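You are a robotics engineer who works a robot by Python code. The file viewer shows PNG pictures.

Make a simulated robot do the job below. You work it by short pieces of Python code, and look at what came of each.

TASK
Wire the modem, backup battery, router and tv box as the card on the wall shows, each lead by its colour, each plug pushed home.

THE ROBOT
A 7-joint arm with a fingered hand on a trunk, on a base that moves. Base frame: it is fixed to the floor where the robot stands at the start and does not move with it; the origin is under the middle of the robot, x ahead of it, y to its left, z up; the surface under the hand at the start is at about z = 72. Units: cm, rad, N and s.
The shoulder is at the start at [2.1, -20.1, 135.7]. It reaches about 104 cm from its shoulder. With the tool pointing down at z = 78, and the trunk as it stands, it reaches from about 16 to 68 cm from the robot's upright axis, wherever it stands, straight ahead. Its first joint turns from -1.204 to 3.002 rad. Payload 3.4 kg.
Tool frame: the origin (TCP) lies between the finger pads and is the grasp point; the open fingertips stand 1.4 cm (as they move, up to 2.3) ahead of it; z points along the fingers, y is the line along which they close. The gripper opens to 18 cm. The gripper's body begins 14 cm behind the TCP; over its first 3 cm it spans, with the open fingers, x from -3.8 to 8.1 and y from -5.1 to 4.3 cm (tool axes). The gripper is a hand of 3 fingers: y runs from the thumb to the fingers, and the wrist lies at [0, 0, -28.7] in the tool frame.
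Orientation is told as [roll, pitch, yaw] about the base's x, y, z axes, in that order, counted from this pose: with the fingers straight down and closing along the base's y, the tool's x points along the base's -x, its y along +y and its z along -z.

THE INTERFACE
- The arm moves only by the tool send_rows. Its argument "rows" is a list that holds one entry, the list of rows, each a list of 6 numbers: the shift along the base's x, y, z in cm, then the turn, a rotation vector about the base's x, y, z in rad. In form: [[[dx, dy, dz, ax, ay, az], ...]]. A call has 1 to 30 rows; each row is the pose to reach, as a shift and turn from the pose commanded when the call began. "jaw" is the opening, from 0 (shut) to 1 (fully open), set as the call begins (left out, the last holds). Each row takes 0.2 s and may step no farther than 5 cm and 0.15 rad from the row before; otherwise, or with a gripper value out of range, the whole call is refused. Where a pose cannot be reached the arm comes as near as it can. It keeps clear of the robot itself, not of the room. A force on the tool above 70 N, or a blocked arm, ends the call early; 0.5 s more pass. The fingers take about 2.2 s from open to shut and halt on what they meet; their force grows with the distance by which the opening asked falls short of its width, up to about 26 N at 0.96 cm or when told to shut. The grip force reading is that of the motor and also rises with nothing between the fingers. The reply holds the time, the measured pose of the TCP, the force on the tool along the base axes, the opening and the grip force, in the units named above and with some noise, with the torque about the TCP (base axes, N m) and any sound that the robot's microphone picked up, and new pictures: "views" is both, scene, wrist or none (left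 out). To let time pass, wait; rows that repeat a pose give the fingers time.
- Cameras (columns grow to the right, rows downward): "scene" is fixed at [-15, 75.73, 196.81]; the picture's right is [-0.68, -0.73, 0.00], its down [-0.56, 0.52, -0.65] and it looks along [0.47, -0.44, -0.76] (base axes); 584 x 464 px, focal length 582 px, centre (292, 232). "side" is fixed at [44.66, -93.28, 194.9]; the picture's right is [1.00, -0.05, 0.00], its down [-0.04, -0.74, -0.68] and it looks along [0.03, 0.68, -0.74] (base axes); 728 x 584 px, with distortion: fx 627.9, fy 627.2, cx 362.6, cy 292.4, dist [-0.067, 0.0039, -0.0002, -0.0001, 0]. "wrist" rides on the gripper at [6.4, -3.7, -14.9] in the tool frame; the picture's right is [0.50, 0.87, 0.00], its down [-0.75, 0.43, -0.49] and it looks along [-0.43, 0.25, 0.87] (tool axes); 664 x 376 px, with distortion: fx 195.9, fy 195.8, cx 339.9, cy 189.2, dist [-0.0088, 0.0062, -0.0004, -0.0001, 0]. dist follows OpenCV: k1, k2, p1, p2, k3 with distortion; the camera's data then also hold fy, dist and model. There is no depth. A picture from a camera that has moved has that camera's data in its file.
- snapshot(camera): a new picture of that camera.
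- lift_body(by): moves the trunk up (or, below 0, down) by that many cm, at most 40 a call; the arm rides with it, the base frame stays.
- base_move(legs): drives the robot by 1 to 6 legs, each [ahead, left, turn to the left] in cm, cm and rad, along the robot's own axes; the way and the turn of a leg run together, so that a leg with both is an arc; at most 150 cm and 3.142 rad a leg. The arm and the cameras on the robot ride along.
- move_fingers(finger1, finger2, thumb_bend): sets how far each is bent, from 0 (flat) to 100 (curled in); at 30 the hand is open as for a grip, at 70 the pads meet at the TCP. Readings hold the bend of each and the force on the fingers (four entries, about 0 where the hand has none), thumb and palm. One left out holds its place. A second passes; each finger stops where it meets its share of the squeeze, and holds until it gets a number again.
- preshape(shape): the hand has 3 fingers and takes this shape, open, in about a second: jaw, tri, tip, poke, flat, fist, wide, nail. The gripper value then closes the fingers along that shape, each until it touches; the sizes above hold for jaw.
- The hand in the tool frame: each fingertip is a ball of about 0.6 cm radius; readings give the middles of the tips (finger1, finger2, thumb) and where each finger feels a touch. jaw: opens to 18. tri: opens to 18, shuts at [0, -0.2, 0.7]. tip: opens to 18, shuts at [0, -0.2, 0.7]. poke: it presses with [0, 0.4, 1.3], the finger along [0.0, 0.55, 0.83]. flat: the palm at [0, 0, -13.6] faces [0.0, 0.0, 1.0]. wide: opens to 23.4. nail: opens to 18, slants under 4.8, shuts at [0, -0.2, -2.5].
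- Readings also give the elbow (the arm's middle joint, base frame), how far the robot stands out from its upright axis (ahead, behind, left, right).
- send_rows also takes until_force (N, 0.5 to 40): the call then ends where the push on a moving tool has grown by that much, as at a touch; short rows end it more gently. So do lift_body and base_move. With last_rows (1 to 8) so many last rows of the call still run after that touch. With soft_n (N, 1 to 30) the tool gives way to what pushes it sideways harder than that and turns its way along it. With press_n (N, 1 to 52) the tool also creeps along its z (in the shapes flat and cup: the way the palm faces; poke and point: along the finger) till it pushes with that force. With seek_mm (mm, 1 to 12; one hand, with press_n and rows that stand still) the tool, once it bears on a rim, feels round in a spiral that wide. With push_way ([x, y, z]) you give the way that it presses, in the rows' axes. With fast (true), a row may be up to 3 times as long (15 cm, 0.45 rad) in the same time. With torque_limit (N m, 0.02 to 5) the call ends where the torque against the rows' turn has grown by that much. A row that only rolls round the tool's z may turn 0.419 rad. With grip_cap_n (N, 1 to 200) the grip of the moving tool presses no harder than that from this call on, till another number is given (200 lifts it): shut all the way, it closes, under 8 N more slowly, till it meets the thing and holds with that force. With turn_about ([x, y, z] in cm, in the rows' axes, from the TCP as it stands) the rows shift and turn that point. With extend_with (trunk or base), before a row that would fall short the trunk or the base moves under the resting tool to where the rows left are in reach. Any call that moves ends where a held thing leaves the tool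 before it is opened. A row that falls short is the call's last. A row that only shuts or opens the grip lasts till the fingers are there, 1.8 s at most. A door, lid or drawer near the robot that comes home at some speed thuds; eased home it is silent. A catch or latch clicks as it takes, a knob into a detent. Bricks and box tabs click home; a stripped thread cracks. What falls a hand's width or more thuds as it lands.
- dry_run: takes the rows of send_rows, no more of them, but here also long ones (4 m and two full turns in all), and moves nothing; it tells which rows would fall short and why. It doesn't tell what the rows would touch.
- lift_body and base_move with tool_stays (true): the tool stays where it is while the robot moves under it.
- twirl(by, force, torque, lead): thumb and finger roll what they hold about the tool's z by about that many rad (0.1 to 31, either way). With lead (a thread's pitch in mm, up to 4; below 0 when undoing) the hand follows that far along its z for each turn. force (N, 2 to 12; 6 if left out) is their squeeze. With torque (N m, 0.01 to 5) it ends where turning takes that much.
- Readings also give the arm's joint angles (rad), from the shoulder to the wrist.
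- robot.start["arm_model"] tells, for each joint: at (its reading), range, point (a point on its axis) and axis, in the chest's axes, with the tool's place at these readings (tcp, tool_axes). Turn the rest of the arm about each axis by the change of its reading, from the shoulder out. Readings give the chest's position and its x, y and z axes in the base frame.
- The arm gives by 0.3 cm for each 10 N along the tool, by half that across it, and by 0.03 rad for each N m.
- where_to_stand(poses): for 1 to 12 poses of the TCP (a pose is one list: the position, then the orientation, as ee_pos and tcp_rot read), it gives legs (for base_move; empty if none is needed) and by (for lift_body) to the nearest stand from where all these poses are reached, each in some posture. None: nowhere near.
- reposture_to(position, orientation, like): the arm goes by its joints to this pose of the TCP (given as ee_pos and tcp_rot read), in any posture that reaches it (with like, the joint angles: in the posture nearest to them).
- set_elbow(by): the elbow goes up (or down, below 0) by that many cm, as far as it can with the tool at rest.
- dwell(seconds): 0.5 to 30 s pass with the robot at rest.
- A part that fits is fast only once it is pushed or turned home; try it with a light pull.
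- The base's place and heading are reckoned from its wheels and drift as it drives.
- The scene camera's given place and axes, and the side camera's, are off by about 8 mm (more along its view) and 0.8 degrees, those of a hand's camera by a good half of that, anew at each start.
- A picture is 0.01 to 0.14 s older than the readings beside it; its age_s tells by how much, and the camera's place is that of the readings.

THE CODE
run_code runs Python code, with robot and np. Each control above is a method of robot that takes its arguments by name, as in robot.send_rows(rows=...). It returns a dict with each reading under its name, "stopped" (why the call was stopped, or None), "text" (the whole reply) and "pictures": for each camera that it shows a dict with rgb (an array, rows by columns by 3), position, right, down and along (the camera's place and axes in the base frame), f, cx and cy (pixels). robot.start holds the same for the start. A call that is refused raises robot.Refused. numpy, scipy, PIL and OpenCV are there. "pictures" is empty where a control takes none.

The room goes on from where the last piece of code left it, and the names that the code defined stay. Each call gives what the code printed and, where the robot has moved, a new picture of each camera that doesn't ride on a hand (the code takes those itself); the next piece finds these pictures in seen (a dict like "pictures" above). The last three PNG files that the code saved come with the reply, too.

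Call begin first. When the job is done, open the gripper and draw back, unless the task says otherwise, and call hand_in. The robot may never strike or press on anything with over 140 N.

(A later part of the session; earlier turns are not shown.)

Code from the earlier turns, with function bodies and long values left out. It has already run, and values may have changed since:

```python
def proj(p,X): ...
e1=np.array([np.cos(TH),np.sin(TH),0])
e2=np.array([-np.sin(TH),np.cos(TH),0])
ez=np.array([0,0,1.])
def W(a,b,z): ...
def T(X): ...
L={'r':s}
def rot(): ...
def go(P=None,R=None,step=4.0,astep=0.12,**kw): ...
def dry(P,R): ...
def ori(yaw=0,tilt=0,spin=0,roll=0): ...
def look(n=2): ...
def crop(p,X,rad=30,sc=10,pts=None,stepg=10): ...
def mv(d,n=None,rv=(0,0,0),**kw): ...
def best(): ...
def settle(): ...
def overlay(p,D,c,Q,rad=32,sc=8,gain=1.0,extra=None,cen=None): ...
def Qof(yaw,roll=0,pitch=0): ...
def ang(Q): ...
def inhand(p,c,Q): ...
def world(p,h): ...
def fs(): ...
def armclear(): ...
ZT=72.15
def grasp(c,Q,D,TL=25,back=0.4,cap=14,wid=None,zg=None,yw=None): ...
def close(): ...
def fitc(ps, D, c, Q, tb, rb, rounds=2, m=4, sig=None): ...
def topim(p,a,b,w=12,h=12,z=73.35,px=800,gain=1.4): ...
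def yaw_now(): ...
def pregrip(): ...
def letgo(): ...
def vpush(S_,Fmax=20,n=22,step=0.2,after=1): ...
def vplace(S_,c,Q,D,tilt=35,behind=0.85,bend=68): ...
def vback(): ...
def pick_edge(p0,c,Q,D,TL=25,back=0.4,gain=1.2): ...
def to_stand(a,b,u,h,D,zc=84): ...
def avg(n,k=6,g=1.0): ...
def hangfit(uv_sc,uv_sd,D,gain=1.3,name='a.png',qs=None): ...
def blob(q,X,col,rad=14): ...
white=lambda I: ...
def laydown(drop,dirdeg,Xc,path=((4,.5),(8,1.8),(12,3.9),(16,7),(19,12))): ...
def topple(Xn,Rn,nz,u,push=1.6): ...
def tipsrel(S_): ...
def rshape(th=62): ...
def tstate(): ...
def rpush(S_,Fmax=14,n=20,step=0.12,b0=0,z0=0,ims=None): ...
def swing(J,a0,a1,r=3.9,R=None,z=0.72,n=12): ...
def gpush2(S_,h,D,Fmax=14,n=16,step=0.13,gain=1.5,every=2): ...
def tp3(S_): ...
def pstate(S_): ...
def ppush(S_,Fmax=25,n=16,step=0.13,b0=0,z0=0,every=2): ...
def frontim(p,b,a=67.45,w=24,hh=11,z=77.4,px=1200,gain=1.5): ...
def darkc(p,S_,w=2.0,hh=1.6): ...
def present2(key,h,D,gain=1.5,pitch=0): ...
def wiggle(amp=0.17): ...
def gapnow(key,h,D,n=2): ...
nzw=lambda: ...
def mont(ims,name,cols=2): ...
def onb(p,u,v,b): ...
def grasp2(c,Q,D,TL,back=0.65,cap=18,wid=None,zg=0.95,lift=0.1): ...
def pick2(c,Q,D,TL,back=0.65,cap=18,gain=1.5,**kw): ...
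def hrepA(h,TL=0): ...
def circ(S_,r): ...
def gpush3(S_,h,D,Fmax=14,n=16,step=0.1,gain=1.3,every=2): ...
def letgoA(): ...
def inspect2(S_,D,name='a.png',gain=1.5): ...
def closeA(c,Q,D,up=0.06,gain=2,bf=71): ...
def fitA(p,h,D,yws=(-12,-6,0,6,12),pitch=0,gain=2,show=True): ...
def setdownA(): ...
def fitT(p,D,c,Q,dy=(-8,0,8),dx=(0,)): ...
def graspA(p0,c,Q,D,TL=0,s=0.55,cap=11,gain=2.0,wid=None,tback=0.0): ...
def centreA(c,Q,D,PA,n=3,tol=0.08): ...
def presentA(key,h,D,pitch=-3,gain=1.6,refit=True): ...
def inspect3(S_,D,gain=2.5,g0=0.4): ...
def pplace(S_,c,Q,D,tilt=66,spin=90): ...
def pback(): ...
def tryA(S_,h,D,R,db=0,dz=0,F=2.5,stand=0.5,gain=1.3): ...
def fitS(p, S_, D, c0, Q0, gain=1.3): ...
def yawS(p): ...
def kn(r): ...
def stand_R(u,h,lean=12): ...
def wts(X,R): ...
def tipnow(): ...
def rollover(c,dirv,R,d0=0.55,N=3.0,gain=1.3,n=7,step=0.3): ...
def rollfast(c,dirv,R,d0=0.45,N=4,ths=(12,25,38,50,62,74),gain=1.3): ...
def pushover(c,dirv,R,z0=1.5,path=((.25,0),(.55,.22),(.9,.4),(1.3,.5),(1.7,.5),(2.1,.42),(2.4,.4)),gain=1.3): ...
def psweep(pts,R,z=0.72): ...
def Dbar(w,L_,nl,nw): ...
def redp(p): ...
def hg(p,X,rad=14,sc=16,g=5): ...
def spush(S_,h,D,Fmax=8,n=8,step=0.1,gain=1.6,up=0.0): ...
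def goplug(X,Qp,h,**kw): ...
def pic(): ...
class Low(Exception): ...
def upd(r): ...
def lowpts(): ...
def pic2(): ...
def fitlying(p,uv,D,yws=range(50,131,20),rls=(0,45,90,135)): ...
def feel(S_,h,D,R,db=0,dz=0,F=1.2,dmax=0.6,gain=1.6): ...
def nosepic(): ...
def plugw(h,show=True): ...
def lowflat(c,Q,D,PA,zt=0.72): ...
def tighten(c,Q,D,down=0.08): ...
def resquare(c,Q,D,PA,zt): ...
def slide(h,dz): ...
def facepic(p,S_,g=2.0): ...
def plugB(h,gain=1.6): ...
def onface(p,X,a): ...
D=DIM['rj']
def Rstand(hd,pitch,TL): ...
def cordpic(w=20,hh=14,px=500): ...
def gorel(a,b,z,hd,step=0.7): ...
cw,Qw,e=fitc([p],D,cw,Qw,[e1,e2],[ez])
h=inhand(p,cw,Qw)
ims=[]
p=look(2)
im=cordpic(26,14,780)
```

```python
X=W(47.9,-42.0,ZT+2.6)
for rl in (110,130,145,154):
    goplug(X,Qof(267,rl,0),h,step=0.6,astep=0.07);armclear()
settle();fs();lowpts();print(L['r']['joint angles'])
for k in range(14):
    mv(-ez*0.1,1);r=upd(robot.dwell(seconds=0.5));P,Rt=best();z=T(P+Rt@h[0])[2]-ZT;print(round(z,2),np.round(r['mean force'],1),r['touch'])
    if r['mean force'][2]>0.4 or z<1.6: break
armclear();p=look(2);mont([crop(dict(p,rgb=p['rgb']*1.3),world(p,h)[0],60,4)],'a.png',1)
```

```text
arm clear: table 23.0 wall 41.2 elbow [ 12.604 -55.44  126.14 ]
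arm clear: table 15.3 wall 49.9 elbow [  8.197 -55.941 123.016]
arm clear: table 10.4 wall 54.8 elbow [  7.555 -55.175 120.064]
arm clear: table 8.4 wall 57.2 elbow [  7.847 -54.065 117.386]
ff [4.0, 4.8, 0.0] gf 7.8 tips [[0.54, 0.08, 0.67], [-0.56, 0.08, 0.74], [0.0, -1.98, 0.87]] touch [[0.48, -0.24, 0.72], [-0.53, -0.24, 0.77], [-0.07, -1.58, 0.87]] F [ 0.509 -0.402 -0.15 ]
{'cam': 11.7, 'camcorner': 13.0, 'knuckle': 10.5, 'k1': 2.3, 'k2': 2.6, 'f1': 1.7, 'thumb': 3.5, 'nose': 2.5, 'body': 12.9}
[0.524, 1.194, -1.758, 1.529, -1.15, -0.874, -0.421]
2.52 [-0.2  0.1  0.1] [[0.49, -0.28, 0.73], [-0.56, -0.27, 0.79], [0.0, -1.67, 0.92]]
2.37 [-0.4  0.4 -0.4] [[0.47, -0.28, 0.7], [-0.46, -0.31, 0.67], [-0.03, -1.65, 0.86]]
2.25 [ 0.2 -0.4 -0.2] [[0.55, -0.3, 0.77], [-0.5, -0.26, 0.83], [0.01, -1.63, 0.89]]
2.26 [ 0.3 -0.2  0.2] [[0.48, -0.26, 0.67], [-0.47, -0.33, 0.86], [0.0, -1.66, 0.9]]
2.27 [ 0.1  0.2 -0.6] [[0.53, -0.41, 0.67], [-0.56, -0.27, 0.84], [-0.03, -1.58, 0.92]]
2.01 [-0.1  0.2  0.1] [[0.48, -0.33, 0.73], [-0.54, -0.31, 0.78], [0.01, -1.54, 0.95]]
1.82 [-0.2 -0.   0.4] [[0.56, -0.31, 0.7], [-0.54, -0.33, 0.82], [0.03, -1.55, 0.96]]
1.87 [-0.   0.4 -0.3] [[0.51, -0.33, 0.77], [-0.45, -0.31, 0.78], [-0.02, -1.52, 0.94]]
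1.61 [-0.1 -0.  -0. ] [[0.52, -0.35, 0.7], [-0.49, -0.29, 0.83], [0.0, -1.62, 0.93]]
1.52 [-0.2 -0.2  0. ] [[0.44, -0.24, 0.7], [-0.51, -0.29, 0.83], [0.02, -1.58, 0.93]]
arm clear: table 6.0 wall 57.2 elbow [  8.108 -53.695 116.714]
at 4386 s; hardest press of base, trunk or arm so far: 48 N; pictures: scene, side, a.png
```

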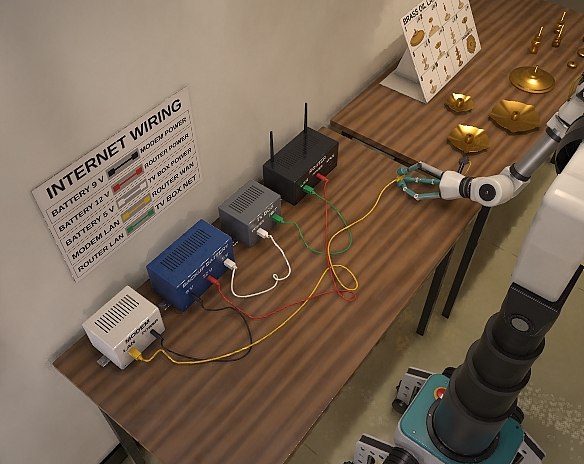

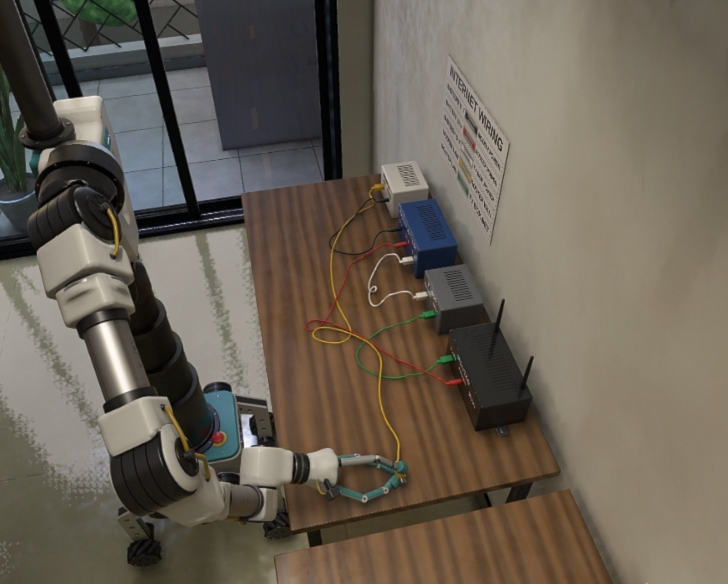

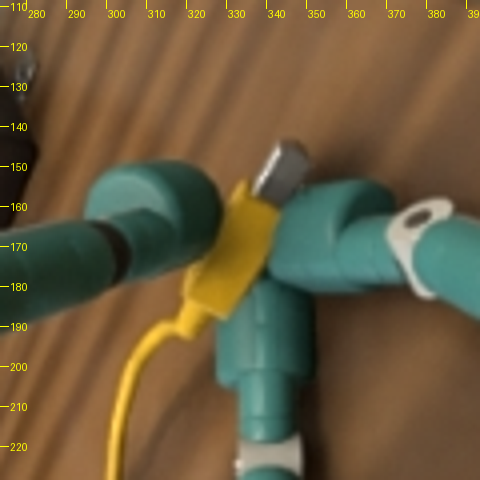

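```python
def rollfit(p,c0,hd,rls=(90,110,130,150,170)):
    res=[]
    for rl in rls:
        c_,Q_,e=fitc([p],D,c0,Qof(hd,rl,0),[p['Rt'][:,0],p['Rt'][:,1]],np.eye(3),rounds=2);res.append((e,c_,Q_))
    res.sort(key=lambda k:k[0]);print([(round(e,1),np.round(ang(Q_))) for e,c_,Q_ in res[:3]]);return res[0][1:]
p=look(4);c,Q=rollfit(p,world(p,h)[0],267);ims=[overlay(p,D,c,Q,30,7,1.3)]
b=L['r']['bend'];print(b)
for tb in (b[2]+0.3,b[2]-0.4,b[2]-1.2):
    upd(robot.move_fingers(thumb_bend=tb));settle();fs();p=look(3);ims.append(crop(dict(p,rgb=p['rgb']*1.3),c,30,7))
    if L['r']['finger forces'][4]<0.3: break
mont(ims,'a.png',2)
```

```text
[(np.float64(15.8), array([-81.,  13., 151.])), (np.float64(15.8), array([-79.,  14., 151.])), (np.float64(16.7), array([-85.,  14.,  68.]))]
[70.0, 70.0, 66.0]
ff [10.7, 4.4, 0.0] gf 10.8 tips [[0.58, 0.54, 0.83], [-0.56, 0.73, 0.82], [0.06, -1.52, 0.67]] touch [[1.02, 0.92, 0.79], [-0.75, 0.51, 0.82], [0.02, -1.12, 0.76]] F [-0.232  0.243  6.89 ]
ff [7.6, 0.0, 0.0] gf 5.2 tips [[0.59, 0.45, 0.79], [-0.52, 0.59, 0.63], [0.0, -1.74, 0.6]] touch [[0.99, 0.75, 0.8], None, [0.02, -1.29, 0.61]] F [ 0.103 -0.637  4.25 ]
ff [2.1, 0.0, 0.0] gf 1.0 tips [[0.65, 0.25, 0.93], [-0.57, 0.46, 0.72], [-0.02, -2.36, 0.86]] touch [[2.89, 2.23, -1.71], None, None] F [-0.294 -0.588  2.27 ]
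at 4395 s; hardest press of base, trunk or arm so far: 48 N; pictures: scene, side, a.png
```

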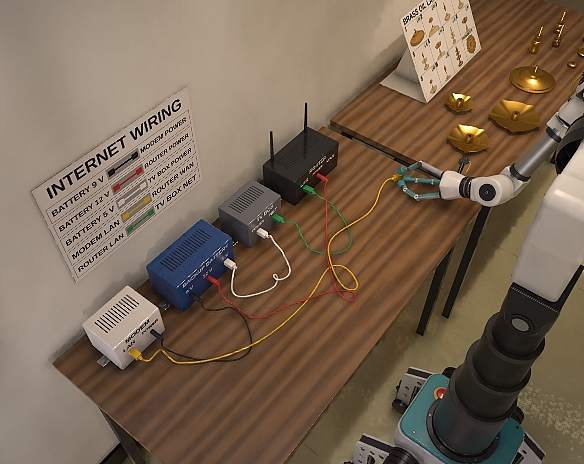

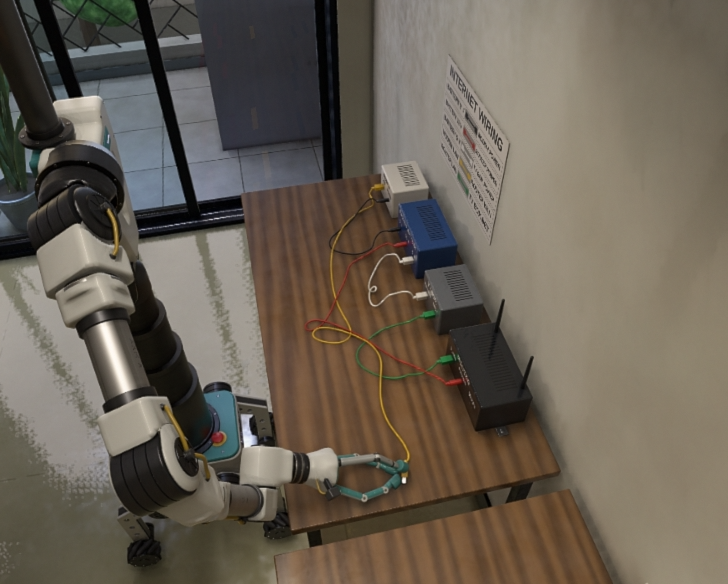

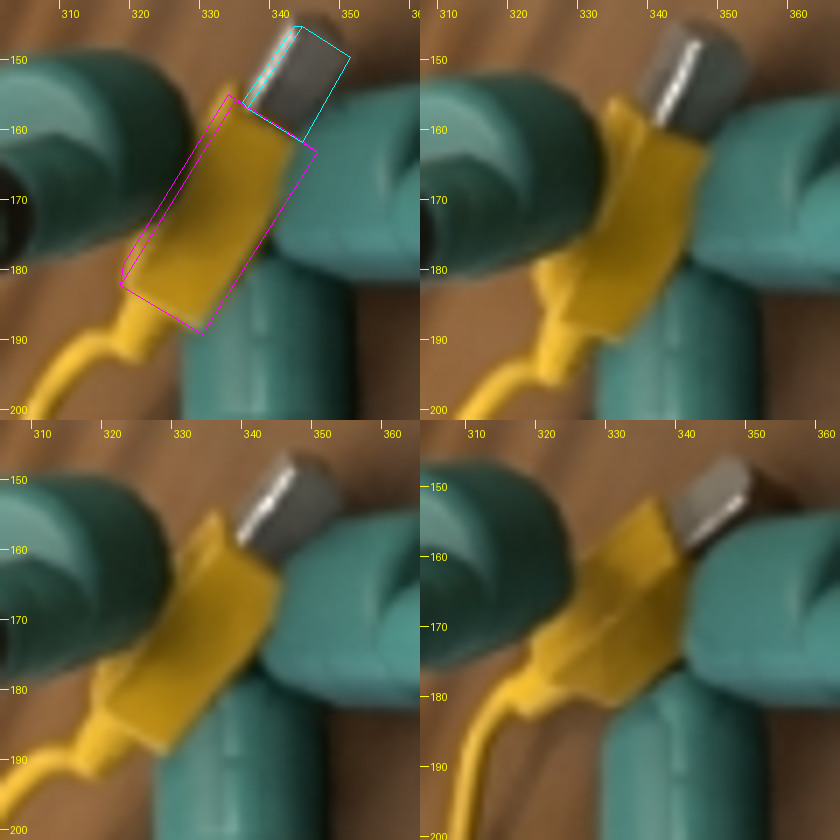

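```python
u=rot()[:,2].copy();u[2]=0;u/=np.linalg.norm(u);mv(ez*0.1,1);ims=[]
for k in range(4):
    mv(-u*0.45,2);settle();fs();p=look(2);ims.append(crop(dict(p,rgb=p['rgb']*1.3),c,34,6))
mont(ims,'a.png',2)
```

```text
ff [1.4, 0.0, 0.1] gf 0.8 tips [[0.48, 0.3, 0.78], [-0.58, 0.33, 0.73], [-0.02, -2.36, 0.86]] touch [[2.84, 2.17, -1.68], None, None] F [ 0.895 -0.398  1.44 ]
ff [0.6, 0.1, 0.0] gf 0.2 tips [[0.54, 0.31, 0.75], [-0.58, 0.33, 0.73], [-0.02, -2.36, 0.86]] touch [[2.91, 2.29, -1.68], None, None] F [0.242 0.344 1.31 ]
ff [1.6, 0.0, 0.0] gf 1.6 tips [[0.53, 0.4, 0.8], [-0.58, 0.33, 0.73], [-0.02, -2.36, 0.86]] touch [[0.6, 0.81, 0.79], None, None] F [-0.134 -0.068  1.24 ]
ff [0.0, 0.0, 0.0] gf 0.0 tips [[0.49, 0.42, 0.78], [-0.58, 0.33, 0.73], [0.06, -2.09, 0.7]] touch None F [-0.166  0.211  0.16 ]
at 4404 s; hardest press of base, trunk or arm so far: 48 N; pictures: scene, side, a.png
```

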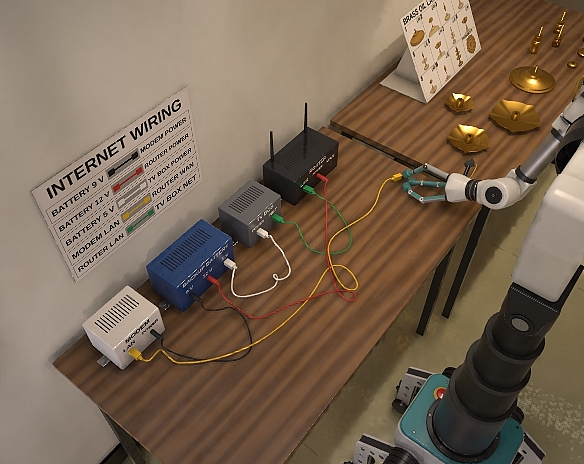

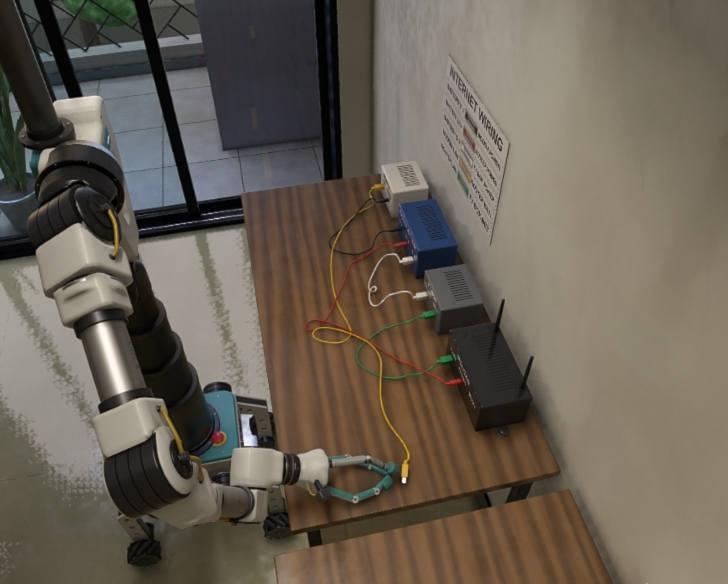

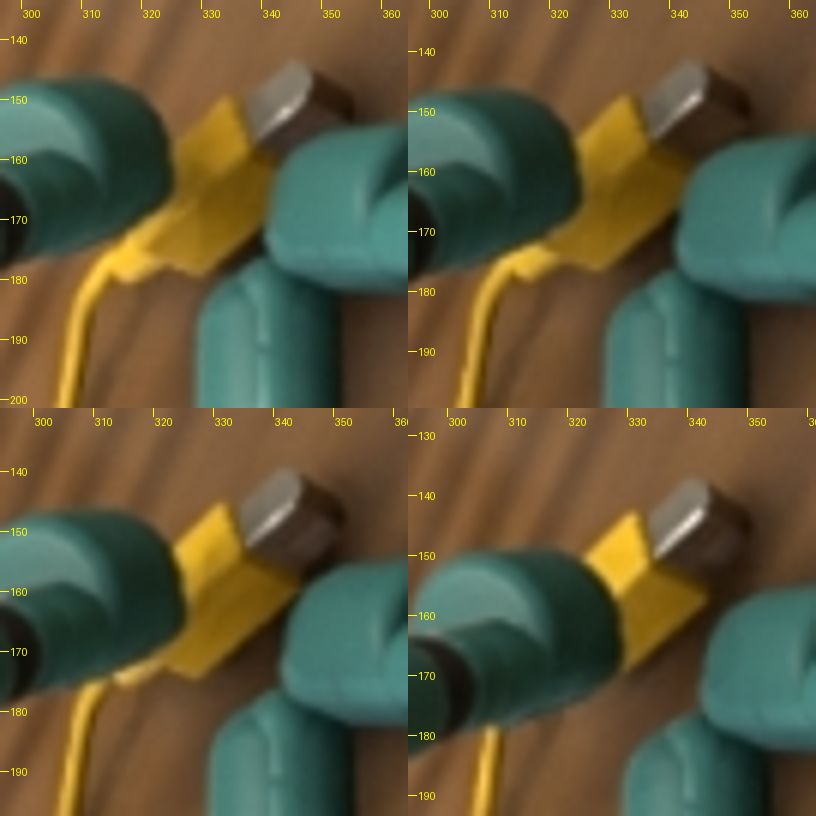

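```python
mv(ez*1.0-u*1.0,3);mv(ez*4,4)
go(W(47.5,-41,81),ori(75,0,0),step=1.5,astep=0.09);pregrip();go(W(48,-41.5,78),ori(75,0,0));p=look(4);armclear()
im=topim(p,48,-37,18,14,ZT+.6,620,1.2)
uv=proj(p,W(48.6,-42,ZT+.8))[0]
c,Q=fitlying(p,uv,D,yws=(245,255,265),rls=(0,90))
mont([overlay(p,D,c,Q,34,7,1.2),im],'a.png',2)
```

```text
arm clear: table 30.2 wall 29.8 elbow [ 17.888 -52.906 124.979]
10.0 [ 49.12  -41.716  72.95 ] [-110.075   10.466   83.186]
10.2 [ 49.046 -41.636  72.75 ] [-110.352   10.193   78.706]
11.1 [ 48.878 -41.583  72.75 ] [-108.515   10.437   67.062]
13.7 [ 48.648 -41.557  72.95 ] [-105.601   13.715  122.948]
13.9 [ 48.659 -41.562  72.95 ] [-105.825   13.068  123.27 ]
at 4414 s; hardest press of base, trunk or arm so far: 48 N; pictures: scene, side, a.png
```

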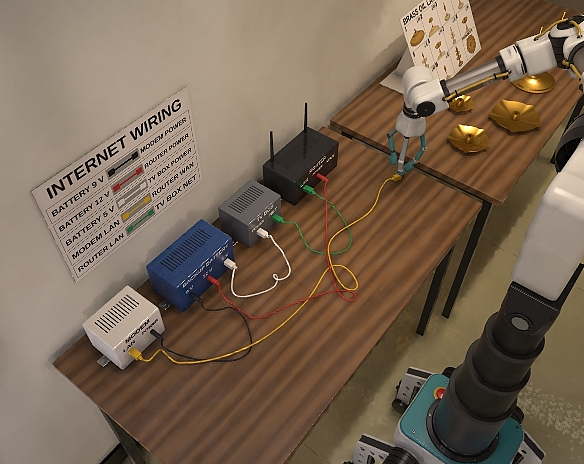

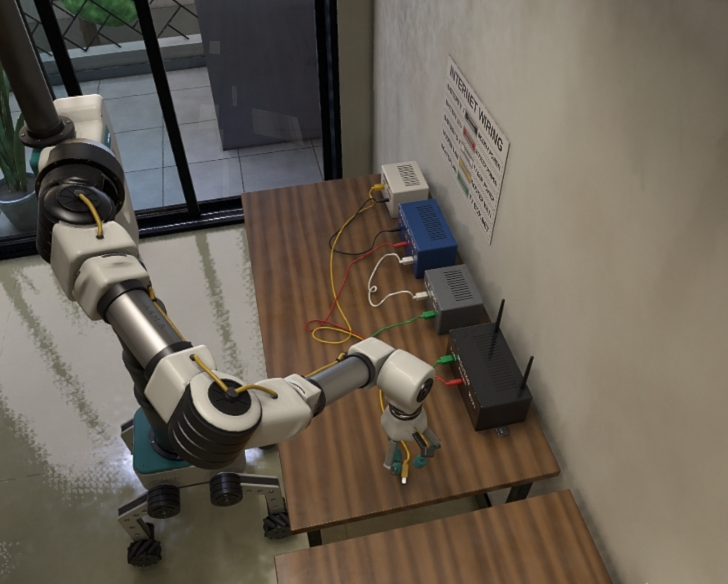

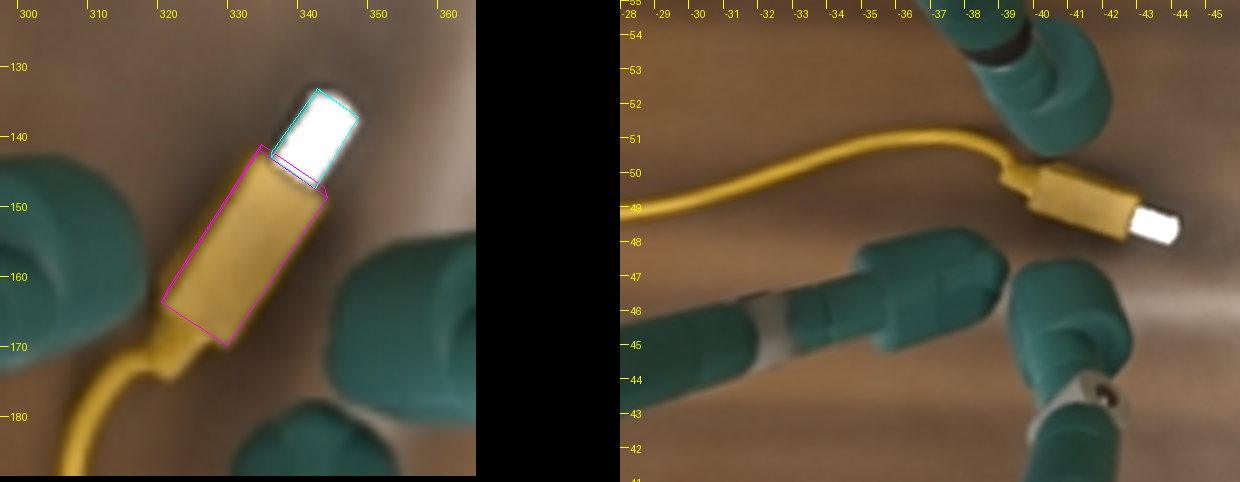

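```python
c,Q,e=fitc([p],D,W(49.2,-41.65,ZT+.775),Qof(252,90,0),[e1,e2],[ez]);hd=ang(Q)[0]%360;print(T(c),hd,e)
pa=grasp(c,Q,D,TL=0,back=0,cap=10,wid=D['t'],zg=ZT+1.38,yw=hd-180)
c1,Q1,e=fitc([pa],D,c,Q,[e1,e2],[ez]);print(inhand(pa,c1,Q1)[0])
pb=close();c2,Q2,e=fitc([pb],D,c1+pa['Rt'][:,1]*.1,Q1,[e1,e2],[ez]);h=inhand(pb,c2,Q2);print(h[0],ang(Q2))
mv(ez*1.2,5);p=look();fs()
mont([overlay(pb,D,c2,Q2,30,7,1.3),overlay(p,D,*world(p,h),30,7,1.3)],'a.png',2)
```

```text
[ 49.124 -41.87   72.925] 251.68823505285408 11.41860722142591
at grasp [ 0.021  0.036 -0.063]
ff [0.1, 0.1, 0.0] gf 0.1 tips [[0.71, 0.41, 0.75], [-0.76, 0.39, 0.7], [0.0, -3.04, 0.7]] touch None F [-0.096  0.088  0.21 ]
[ 0.057 -0.857  1.262]
ff [3.7, 3.1, 0.1] gf 6.5 tips [[0.68, 0.18, 0.71], [-0.6, 0.23, 0.59], [-0.02, -1.89, 0.91]] touch [[0.51, -0.25, 0.78], [-0.53, -0.15, 0.82], [-0.03, -1.5, 0.77]] F [-0.01   0.235  0.1  ]
[ 0.051 -0.804  1.291] [-107.312    0.      90.   ]
ff [3.6, 3.2, 0.1] gf 6.4 tips [[0.68, 0.18, 0.71], [-0.6, 0.23, 0.59], [-0.02, -1.89, 0.91]] touch [[0.47, -0.28, 0.8], [-0.54, -0.2, 0.75], [0.03, -1.5, 0.8]] F [-0.119 -0.101 -0.01 ]
at 4426 s; hardest press of base, trunk or arm so far: 48 N; pictures: scene, side, a.png
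```

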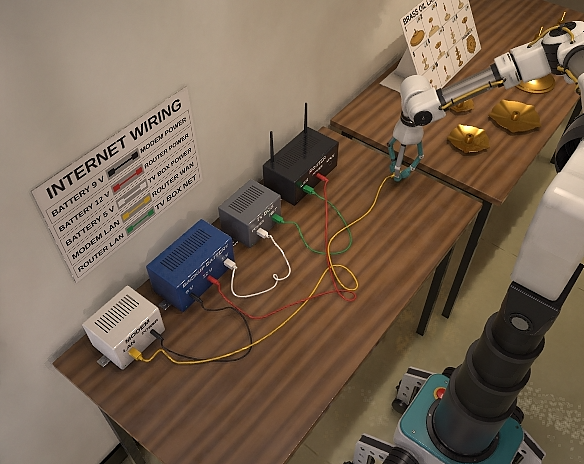

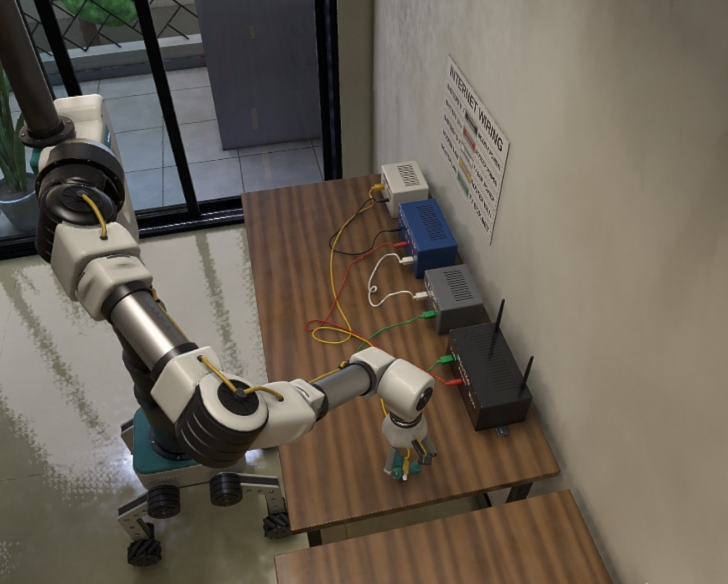

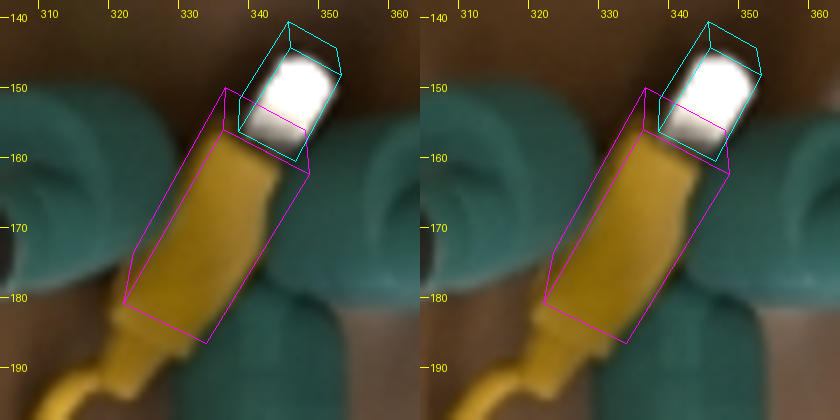

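```python
X=W(49.0,-42.4,ZT+2.0)
for rl in (110,128,140):
    goplug(X,Qof(264,rl,0),h,step=0.6,astep=0.07)
settle();fs();armclear()
P,Rt=best();mv(ez*(1.35-(T(P+Rt@h[0])[2]-ZT)),3)
for k in range(12):
    mv(-ez*0.07,1);r=upd(robot.dwell(seconds=0.6));P,Rt=best();z=T(P+Rt@h[0])[2]-ZT;print(round(z,2),np.round(r['mean force'],1),r['touch'],r['finger forces'])
    if r['mean force'][2]>0.6 or z<0.75: break
p=look(2);mont([crop(dict(p,rgb=p['rgb']*1.3),world(p,h)[0],34,7)],'a.png',1)
```

```text
ff [3.7, 3.2, 0.0] gf 6.8 tips [[0.68, 0.18, 0.71], [-0.6, 0.23, 0.59], [-0.02, -1.89, 0.91]] touch [[0.43, -0.13, 0.92], [-0.5, -0.22, 0.68], [-0.03, -1.53, 0.76]] F [ 0.315  0.179 -0.28 ]
arm clear: table 11.1 wall 52.3 elbow [  6.654 -54.92  119.249]
1.34 [0.2 0.1 0.2] [[0.6, -0.19, 0.8], [-0.44, -0.23, 0.73], [0.1, -1.45, 0.85]] [3.6, 3.1, 0.0, 0.0, 6.0, 0.1]
1.34 [ 0.2 -0.1 -0.2] [[0.6, -0.25, 0.75], [-0.52, -0.25, 0.68], [0.01, -1.56, 0.85]] [3.6, 3.1, 0.0, 0.0, 6.0, 0.1]
1.29 [-0.1 -0.  -0.1] [[0.47, -0.26, 0.8], [-0.42, -0.11, 0.7], [0.04, -1.5, 0.76]] [3.7, 3.2, 0.0, 0.0, 6.0, 0.0]
1.1 [ 0.2 -0.4 -0.2] [[0.48, -0.29, 0.79], [-0.52, -0.2, 0.69], [-0.02, -1.45, 0.85]] [3.7, 3.0, 0.1, 0.0, 6.0, 0.0]
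0.98 [ 0.2 -0.2  0.2] [[0.52, -0.17, 0.81], [-0.54, -0.24, 0.73], [0.01, -1.53, 0.87]] [3.6, 3.2, 0.0, 0.1, 6.1, 0.1]
0.98 [-0.2 -0.   0.1] [[0.6, -0.04, 0.84], [-0.51, -0.16, 0.74], [0.02, -1.51, 0.82]] [4.6, 3.3, 0.0, 0.0, 6.3, 0.0]
1.21 [ 0.  -0.3  5.7] [[0.54, 0.35, 0.94], [-0.27, 0.44, 1.15], [0.04, -1.4, 0.81]] [4.5, 7.0, 0.0, 0.0, 4.3, 0.1]
at 4443 s; hardest press of base, trunk or arm so far: 48 N; pictures: scene, side, a.png
```

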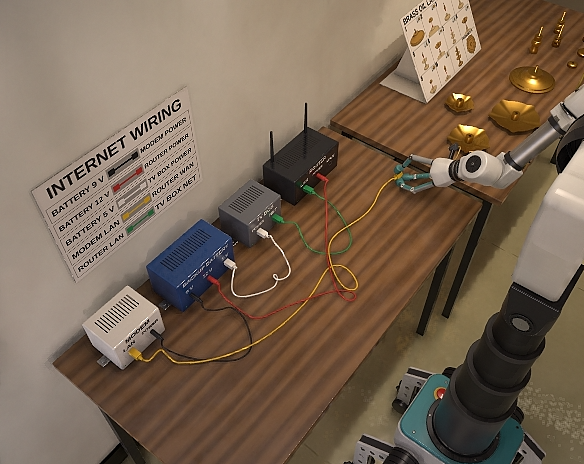

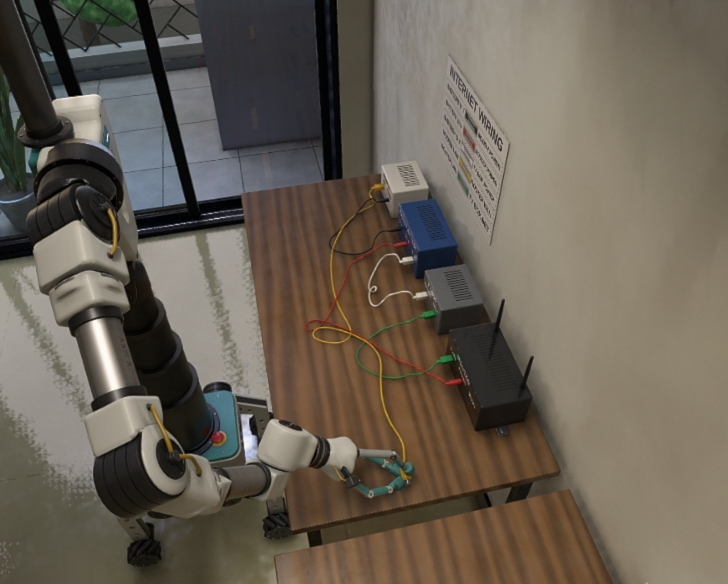

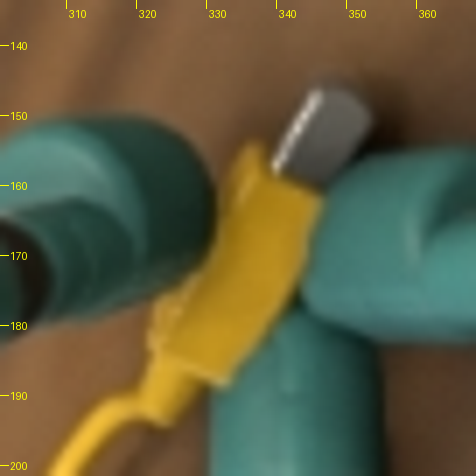

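```python
c=world(p,h)[0];b=L['r']['bend'];print(b);fs()
upd(robot.move_fingers(thumb_bend=65.4));settle();fs();p=look(2);ims=[crop(dict(p,rgb=p['rgb']*1.3),c,30,6)]
u=rot()[:,2].copy();u[2]=0;u/=np.linalg.norm(u)
for k in range(2):
    mv(-u*0.3,2);settle();fs();p=look(2);ims.append(crop(dict(p,rgb=p['rgb']*1.3),c,30,6))
mont(ims,'a.png',3)
```

```text
[70.0, 70.0, 66.0]
ff [4.4, 6.9, 0.0] gf 8.0 tips [[0.59, 0.39, 0.64], [-0.47, 0.48, 0.73], [-0.01, -1.81, 0.84]] touch [[0.52, 0.44, 0.99], [-0.31, 0.44, 1.23], [0.0, -1.35, 0.77]] F [-0.319  0.035  5.79 ]
ff [3.5, 2.4, 0.1] gf 3.4 tips [[0.54, 0.33, 0.67], [-0.53, 0.3, 0.82], [-0.03, -2.23, 0.83]] touch [[0.64, 0.49, 1.06], [-0.24, 0.38, 1.23], [0.0, -1.64, 0.79]] F [-0.121 -0.466  4.12 ]
ff [2.9, 2.2, 0.1] gf 3.0 tips [[0.61, 0.35, 0.76], [-0.53, 0.3, 0.82], [0.02, -2.18, 0.92]] touch [[0.51, 0.62, 1.23], [-0.14, 0.4, 1.22], [0.01, -1.56, 0.85]] F [ 1.509 -0.606  3.66 ]
ff [3.0, 2.1, 0.0] gf 2.5 tips [[0.61, 0.35, 0.76], [-0.53, 0.3, 0.82], [0.02, -2.18, 0.92]] touch [[0.53, 0.61, 1.15], [-0.2, 0.43, 1.33], [0.03, -1.64, 0.82]] F [ 1.501 -0.361  3.1  ]
at 4450 s; hardest press of base, trunk or arm so far: 48 N; pictures: scene, side, a.png
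```

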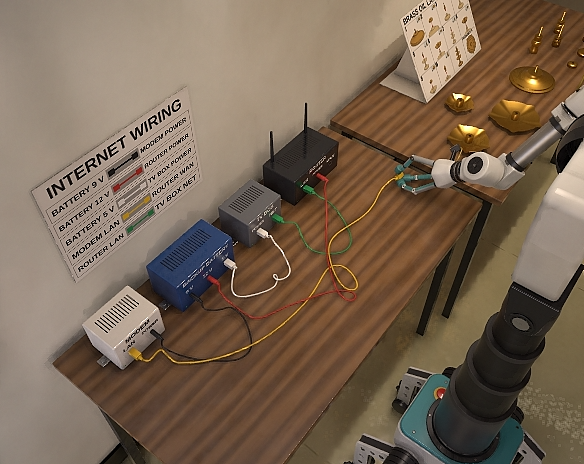

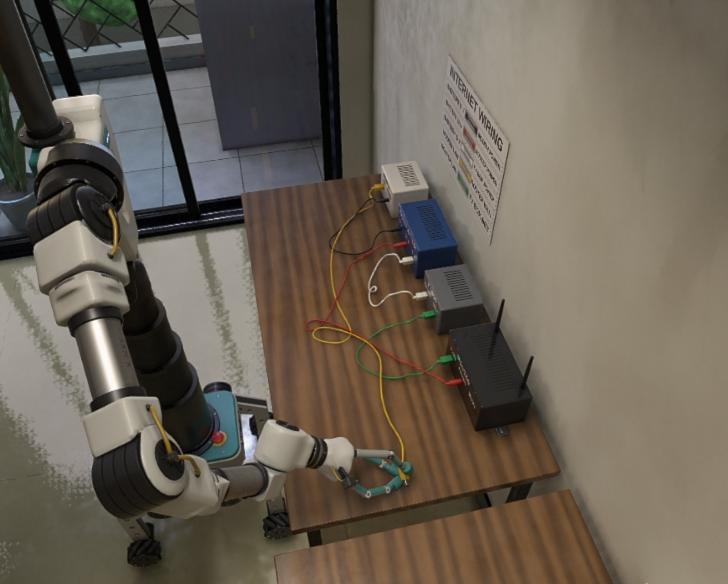

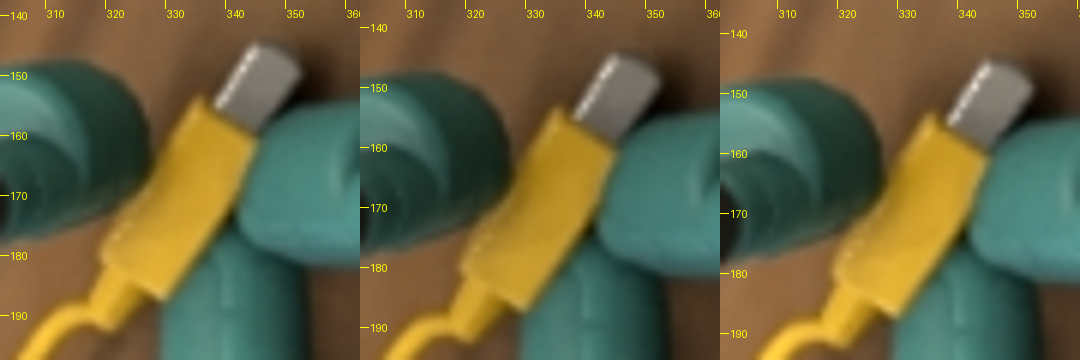

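```python
print(L['r']['finger forces'])
ims=[]
for tb in (64.9,64.4):
    upd(robot.move_fingers(thumb_bend=tb));settle();fs();print(L['r']['finger forces']);p=look(2);ims.append(crop(dict(p,rgb=p['rgb']*1.3),c,30,6))
    if L['r']['finger forces'][4]<0.25: break
mv(-u*0.35,2);settle();fs();p=look(2);ims.append(crop(dict(p,rgb=p['rgb']*1.3),c,30,6))
mont(ims,'a.png',3)
```

```text
[3.0, 2.1, 0.0, 0.1, 0.7, 0.0]
ff [4.1, 4.0, 0.1] gf 5.2 tips [[0.59, 0.36, 0.79], [-0.53, 0.3, 0.82], [-0.01, -1.94, 0.73]] touch [[0.42, 0.36, 1.1], [-0.33, 0.26, 1.21], [0.01, -1.52, 0.67]] F [ 1.542 -0.236  3.91 ]
[4.1, 4.0, 0.1, 0.0, 2.9, 0.0]
ff [3.1, 3.1, 0.0] gf 3.6 tips [[0.54, 0.36, 0.82], [-0.53, 0.3, 0.82], [0.02, -2.06, 0.65]] touch [[0.46, 0.51, 1.19], [-0.34, 0.27, 1.14], [0.02, -1.63, 0.7]] F [ 1.442 -0.523  3.55 ]
[3.1, 3.1, 0.0, 0.0, 1.6, 0.1]
ff [3.1, 2.9, 0.0] gf 4.0 tips [[0.54, 0.36, 0.82], [-0.53, 0.3, 0.82], [0.02, -2.06, 0.65]] touch [[0.54, 0.51, 1.08], [-0.3, 0.19, 1.23], [0.01, -1.48, 0.73]] F [ 1.436 -0.441  3.01 ]
at 4457 s; hardest press of base, trunk or arm so far: 48 N; pictures: scene, side, a.png
```

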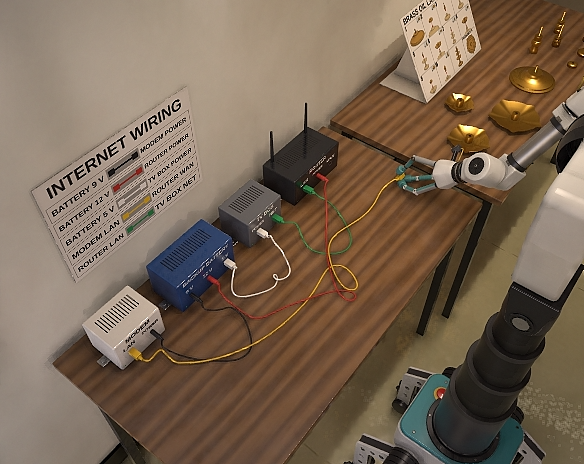

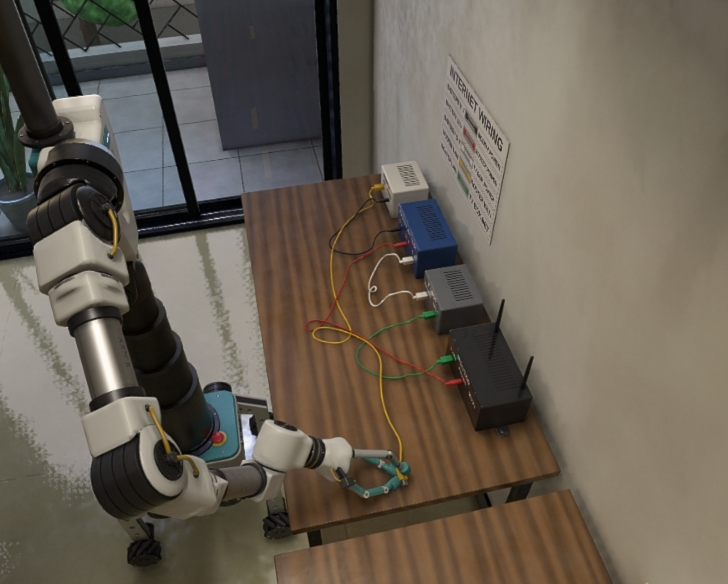

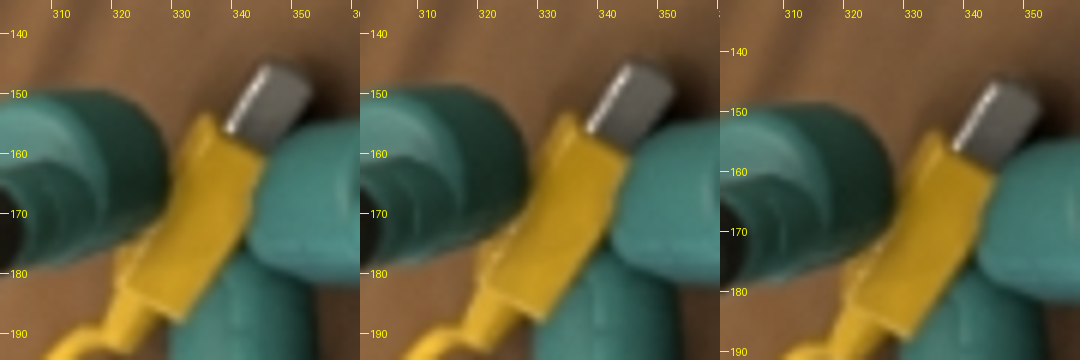

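```python
ims=[]
for tb in (63.9,63.4,62.9):
    upd(robot.move_fingers(thumb_bend=tb));settle();fs();print(L['r']['finger forces']);p=look(2);ims.append(crop(dict(p,rgb=p['rgb']*1.3),c,30,6))
    if L['r']['finger forces'][4]<0.25: break
mv(-u*0.35,2);settle();fs();p=look(2);ims.append(crop(dict(p,rgb=p['rgb']*1.3),c,30,6))
mont(ims,'a.png',3)
```

```text
ff [2.0, 1.8, 0.1] gf 1.8 tips [[0.54, 0.36, 0.82], [-0.53, 0.3, 0.82], [-0.01, -2.28, 0.78]] touch [[0.49, 0.54, 1.06], [-0.21, 0.53, 1.27], None] F [ 1.438 -0.37   2.89 ]
[2.0, 1.8, 0.1, 0.1, 0.3, 0.0]
ff [2.3, 2.1, 0.1] gf 2.2 tips [[0.54, 0.36, 0.82], [-0.55, 0.11, 0.78], [-0.01, -2.28, 0.78]] touch [[0.53, 0.63, 1.14], [-0.2, 0.44, 1.29], None] F [ 0.96  -0.024  3.32 ]
at 4462 s; hardest press of base, trunk or arm so far: 48 N; pictures: scene, side, a.png
```

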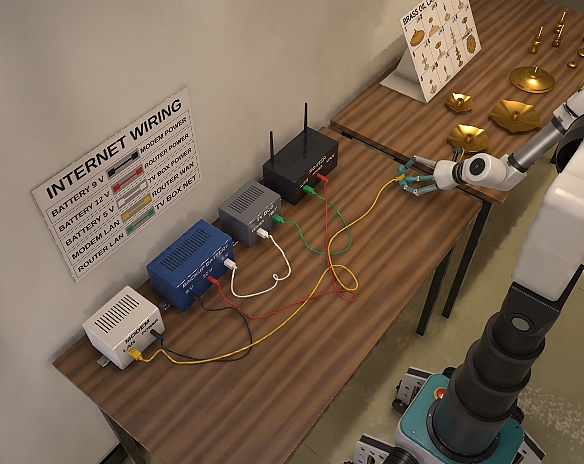

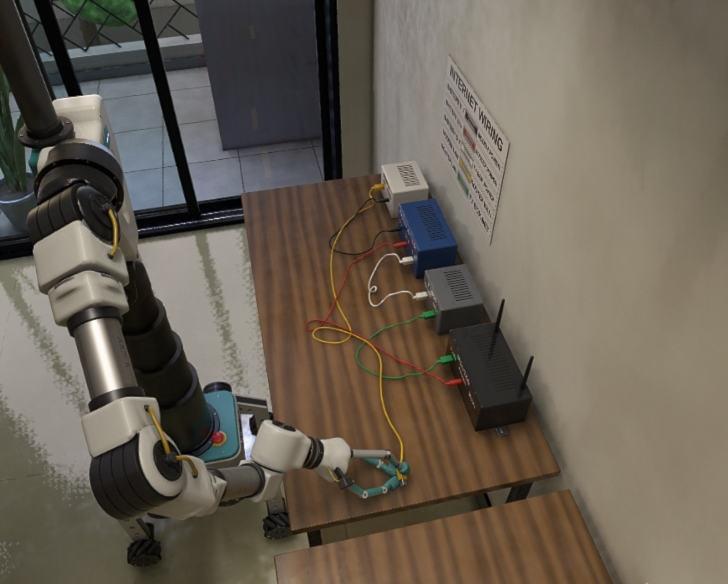

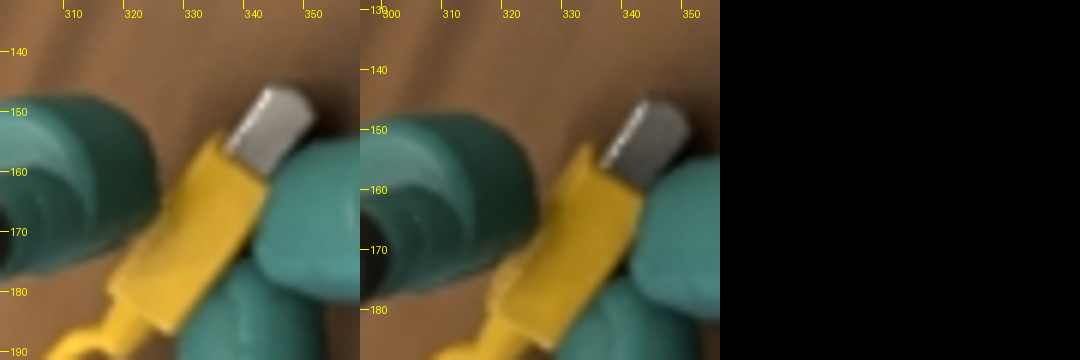

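```python
ims=[]
for k in range(6):
    mv(-u*0.3,2);settle();fs();p=look(2);ims.append(crop(dict(p,rgb=p['rgb']*1.3),c-u*1.5,30,6))
mont(ims,'a.png',3)
```

```text
ff [1.8, 1.8, 0.0] gf 1.9 tips [[0.54, 0.36, 0.82], [-0.55, 0.11, 0.78], [-0.01, -2.28, 0.78]] touch [[0.34, 0.57, 1.11], [-0.22, 0.32, 1.21], None] F [ 0.602 -0.276  2.52 ]
ff [2.0, 1.9, 0.0] gf 1.9 tips [[0.54, 0.36, 0.82], [-0.55, 0.11, 0.78], [-0.01, -2.28, 0.78]] touch [[0.5, 0.54, 0.95], [-0.22, 0.42, 1.25], None] F [ 1.535 -0.103  2.96 ]
ff [1.9, 1.9, 0.1] gf 1.8 tips [[0.54, 0.36, 0.82], [-0.55, 0.11, 0.78], [-0.01, -2.28, 0.78]] touch [[0.43, 0.62, 0.97], [-0.24, 0.37, 1.38], None] F [1.028 0.076 2.4  ]
ff [2.0, 1.8, 0.1] gf 2.6 tips [[0.54, 0.36, 0.82], [-0.55, 0.11, 0.78], [-0.01, -2.28, 0.78]] touch [[0.49, 0.59, 1.04], [-0.16, 0.37, 1.31], None] F [1.233 0.203 2.74 ]
ff [2.3, 2.4, 0.0] gf 2.1 tips [[0.64, 0.19, 0.62], [-0.63, 0.2, 0.82], [-0.01, -2.28, 0.78]] touch [[0.73, 0.69, 0.98], [-0.35, 0.4, 1.37], None] F [1.129 0.779 4.14 ]
ff [2.1, 2.1, 0.1] gf 1.9 tips [[0.64, 0.19, 0.62], [-0.63, 0.2, 0.82], [-0.01, -2.28, 0.78]] touch [[0.65, 0.75, 0.92], [-0.15, 0.4, 1.33], None] F [ 0.885 -0.163  3.16 ]
at 4475 s; hardest press of base, trunk or arm so far: 48 N; pictures: scene, side, a.png
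```

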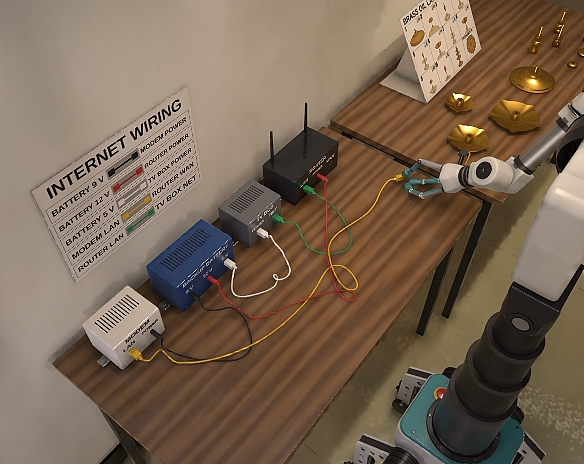

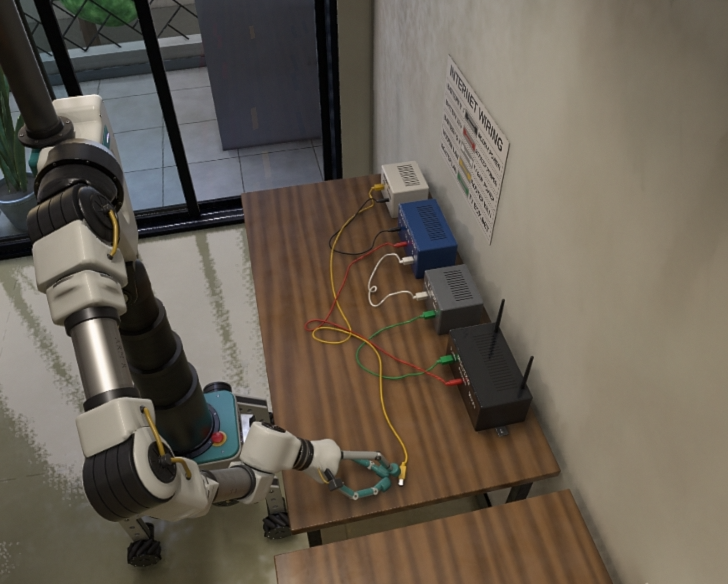

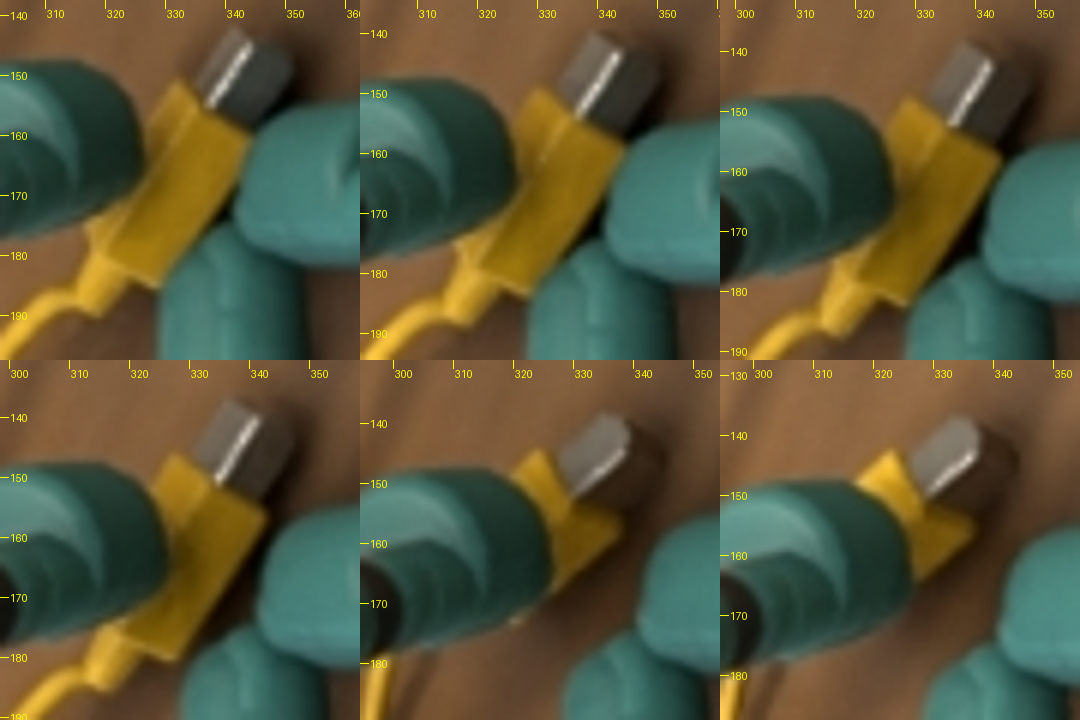

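```python
mv(ez*1.0-u*1.0,3);mv(ez*5,4)
go(W(46,-40,82),ori(40,0,0),step=1.5,astep=0.09);go(W(46,-40,82),ori(-30,0,0),step=1.5,astep=0.1);pregrip();go(W(47,-41.5,78),ori(-100,0,0),astep=0.1);p=look(4);armclear();print(L['r']['joint angles'])
im=topim(p,48,-37,18,14,ZT+.6,620,1.2)
uv=proj(p,W(47.6,-42,ZT+.8))[0]
c,Q=fitlying(p,uv,D,yws=(235,245,255,265),rls=(0,90))
mont([overlay(p,D,c,Q,34,7,1.2),im],'a.png',2)
for a_,b_,yw in [(47,-42,0),(41,-41,-10),(36,-38,-20)]:
    Rn=ori(yw,-48,-90);P_=W(a_,b_,ZT+1.5);print((a_,b_,yw),'wrist',np.round(T(P_-Rn[:,2]*28.7),1));dry(P_,Rn)
```

```text
** EXTRA {'stopped in row 3': 'the held thing left the tool; the commanded pose is now the measured one'}
arm clear: table 29.8 wall 31.0 elbow [ 14.352 -52.864 119.837]
[0.792, 1.124, -1.255, 1.751, 1.169, -1.243, 0.803]
4.7 [ 47.919 -41.882  72.95 ] [-96.238  26.671  93.67 ]
5.0 [ 48.286 -42.243  72.75 ] [-98.868  22.849  40.824]
5.1 [ 47.725 -41.776  72.95 ] [-91.588  21.826 108.383]
5.2 [ 47.781 -41.773  72.95 ] [-94.845  17.243 100.063]
5.5 [ 47.796 -42.     72.75 ] [-93.665  17.634   9.684]
(47, -42, 0) wrist [ 68.3 -42.   92.9]
would fall short: row 4 (row 4: the arm is stretched; short by 1.3 cm and 0.209 rad; the last pose is in reach with the trunk moved by -25.0 cm; with extend_with the robot looks for a place from which the rows are in reach)
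fingertips at the last pose, as now bent (base frame): [[53.1, -32.7, 72.7], [53.3, -34.1, 72.7], [50.9, -33.8, 75.3]]
(41, -41, -10) wrist [ 62.  -44.7  92.9]
would fall short: row 4 (row 4: the arm is stretched; short by 0.7 cm and 0.087 rad; the last pose is in reach with the trunk moved by -15.0 cm; with extend_with the robot looks for a place from which the rows are in reach)
fingertips at the last pose, as now bent (base frame): [[47.2, -32.6, 72.7], [47.1, -34.1, 72.7], [44.8, -33.4, 75.3]]
(36, -38, -20) wrist [ 56.  -45.3  92.9]
every row is in reach
fingertips at the last pose, as now bent (base frame): [[41.9, -30.5, 72.7], [41.5, -32.0, 72.7], [39.4, -30.9, 75.3]]
at 4490 s; hardest press of base, trunk or arm so far: 48 N; pictures: scene, side, a.png
```

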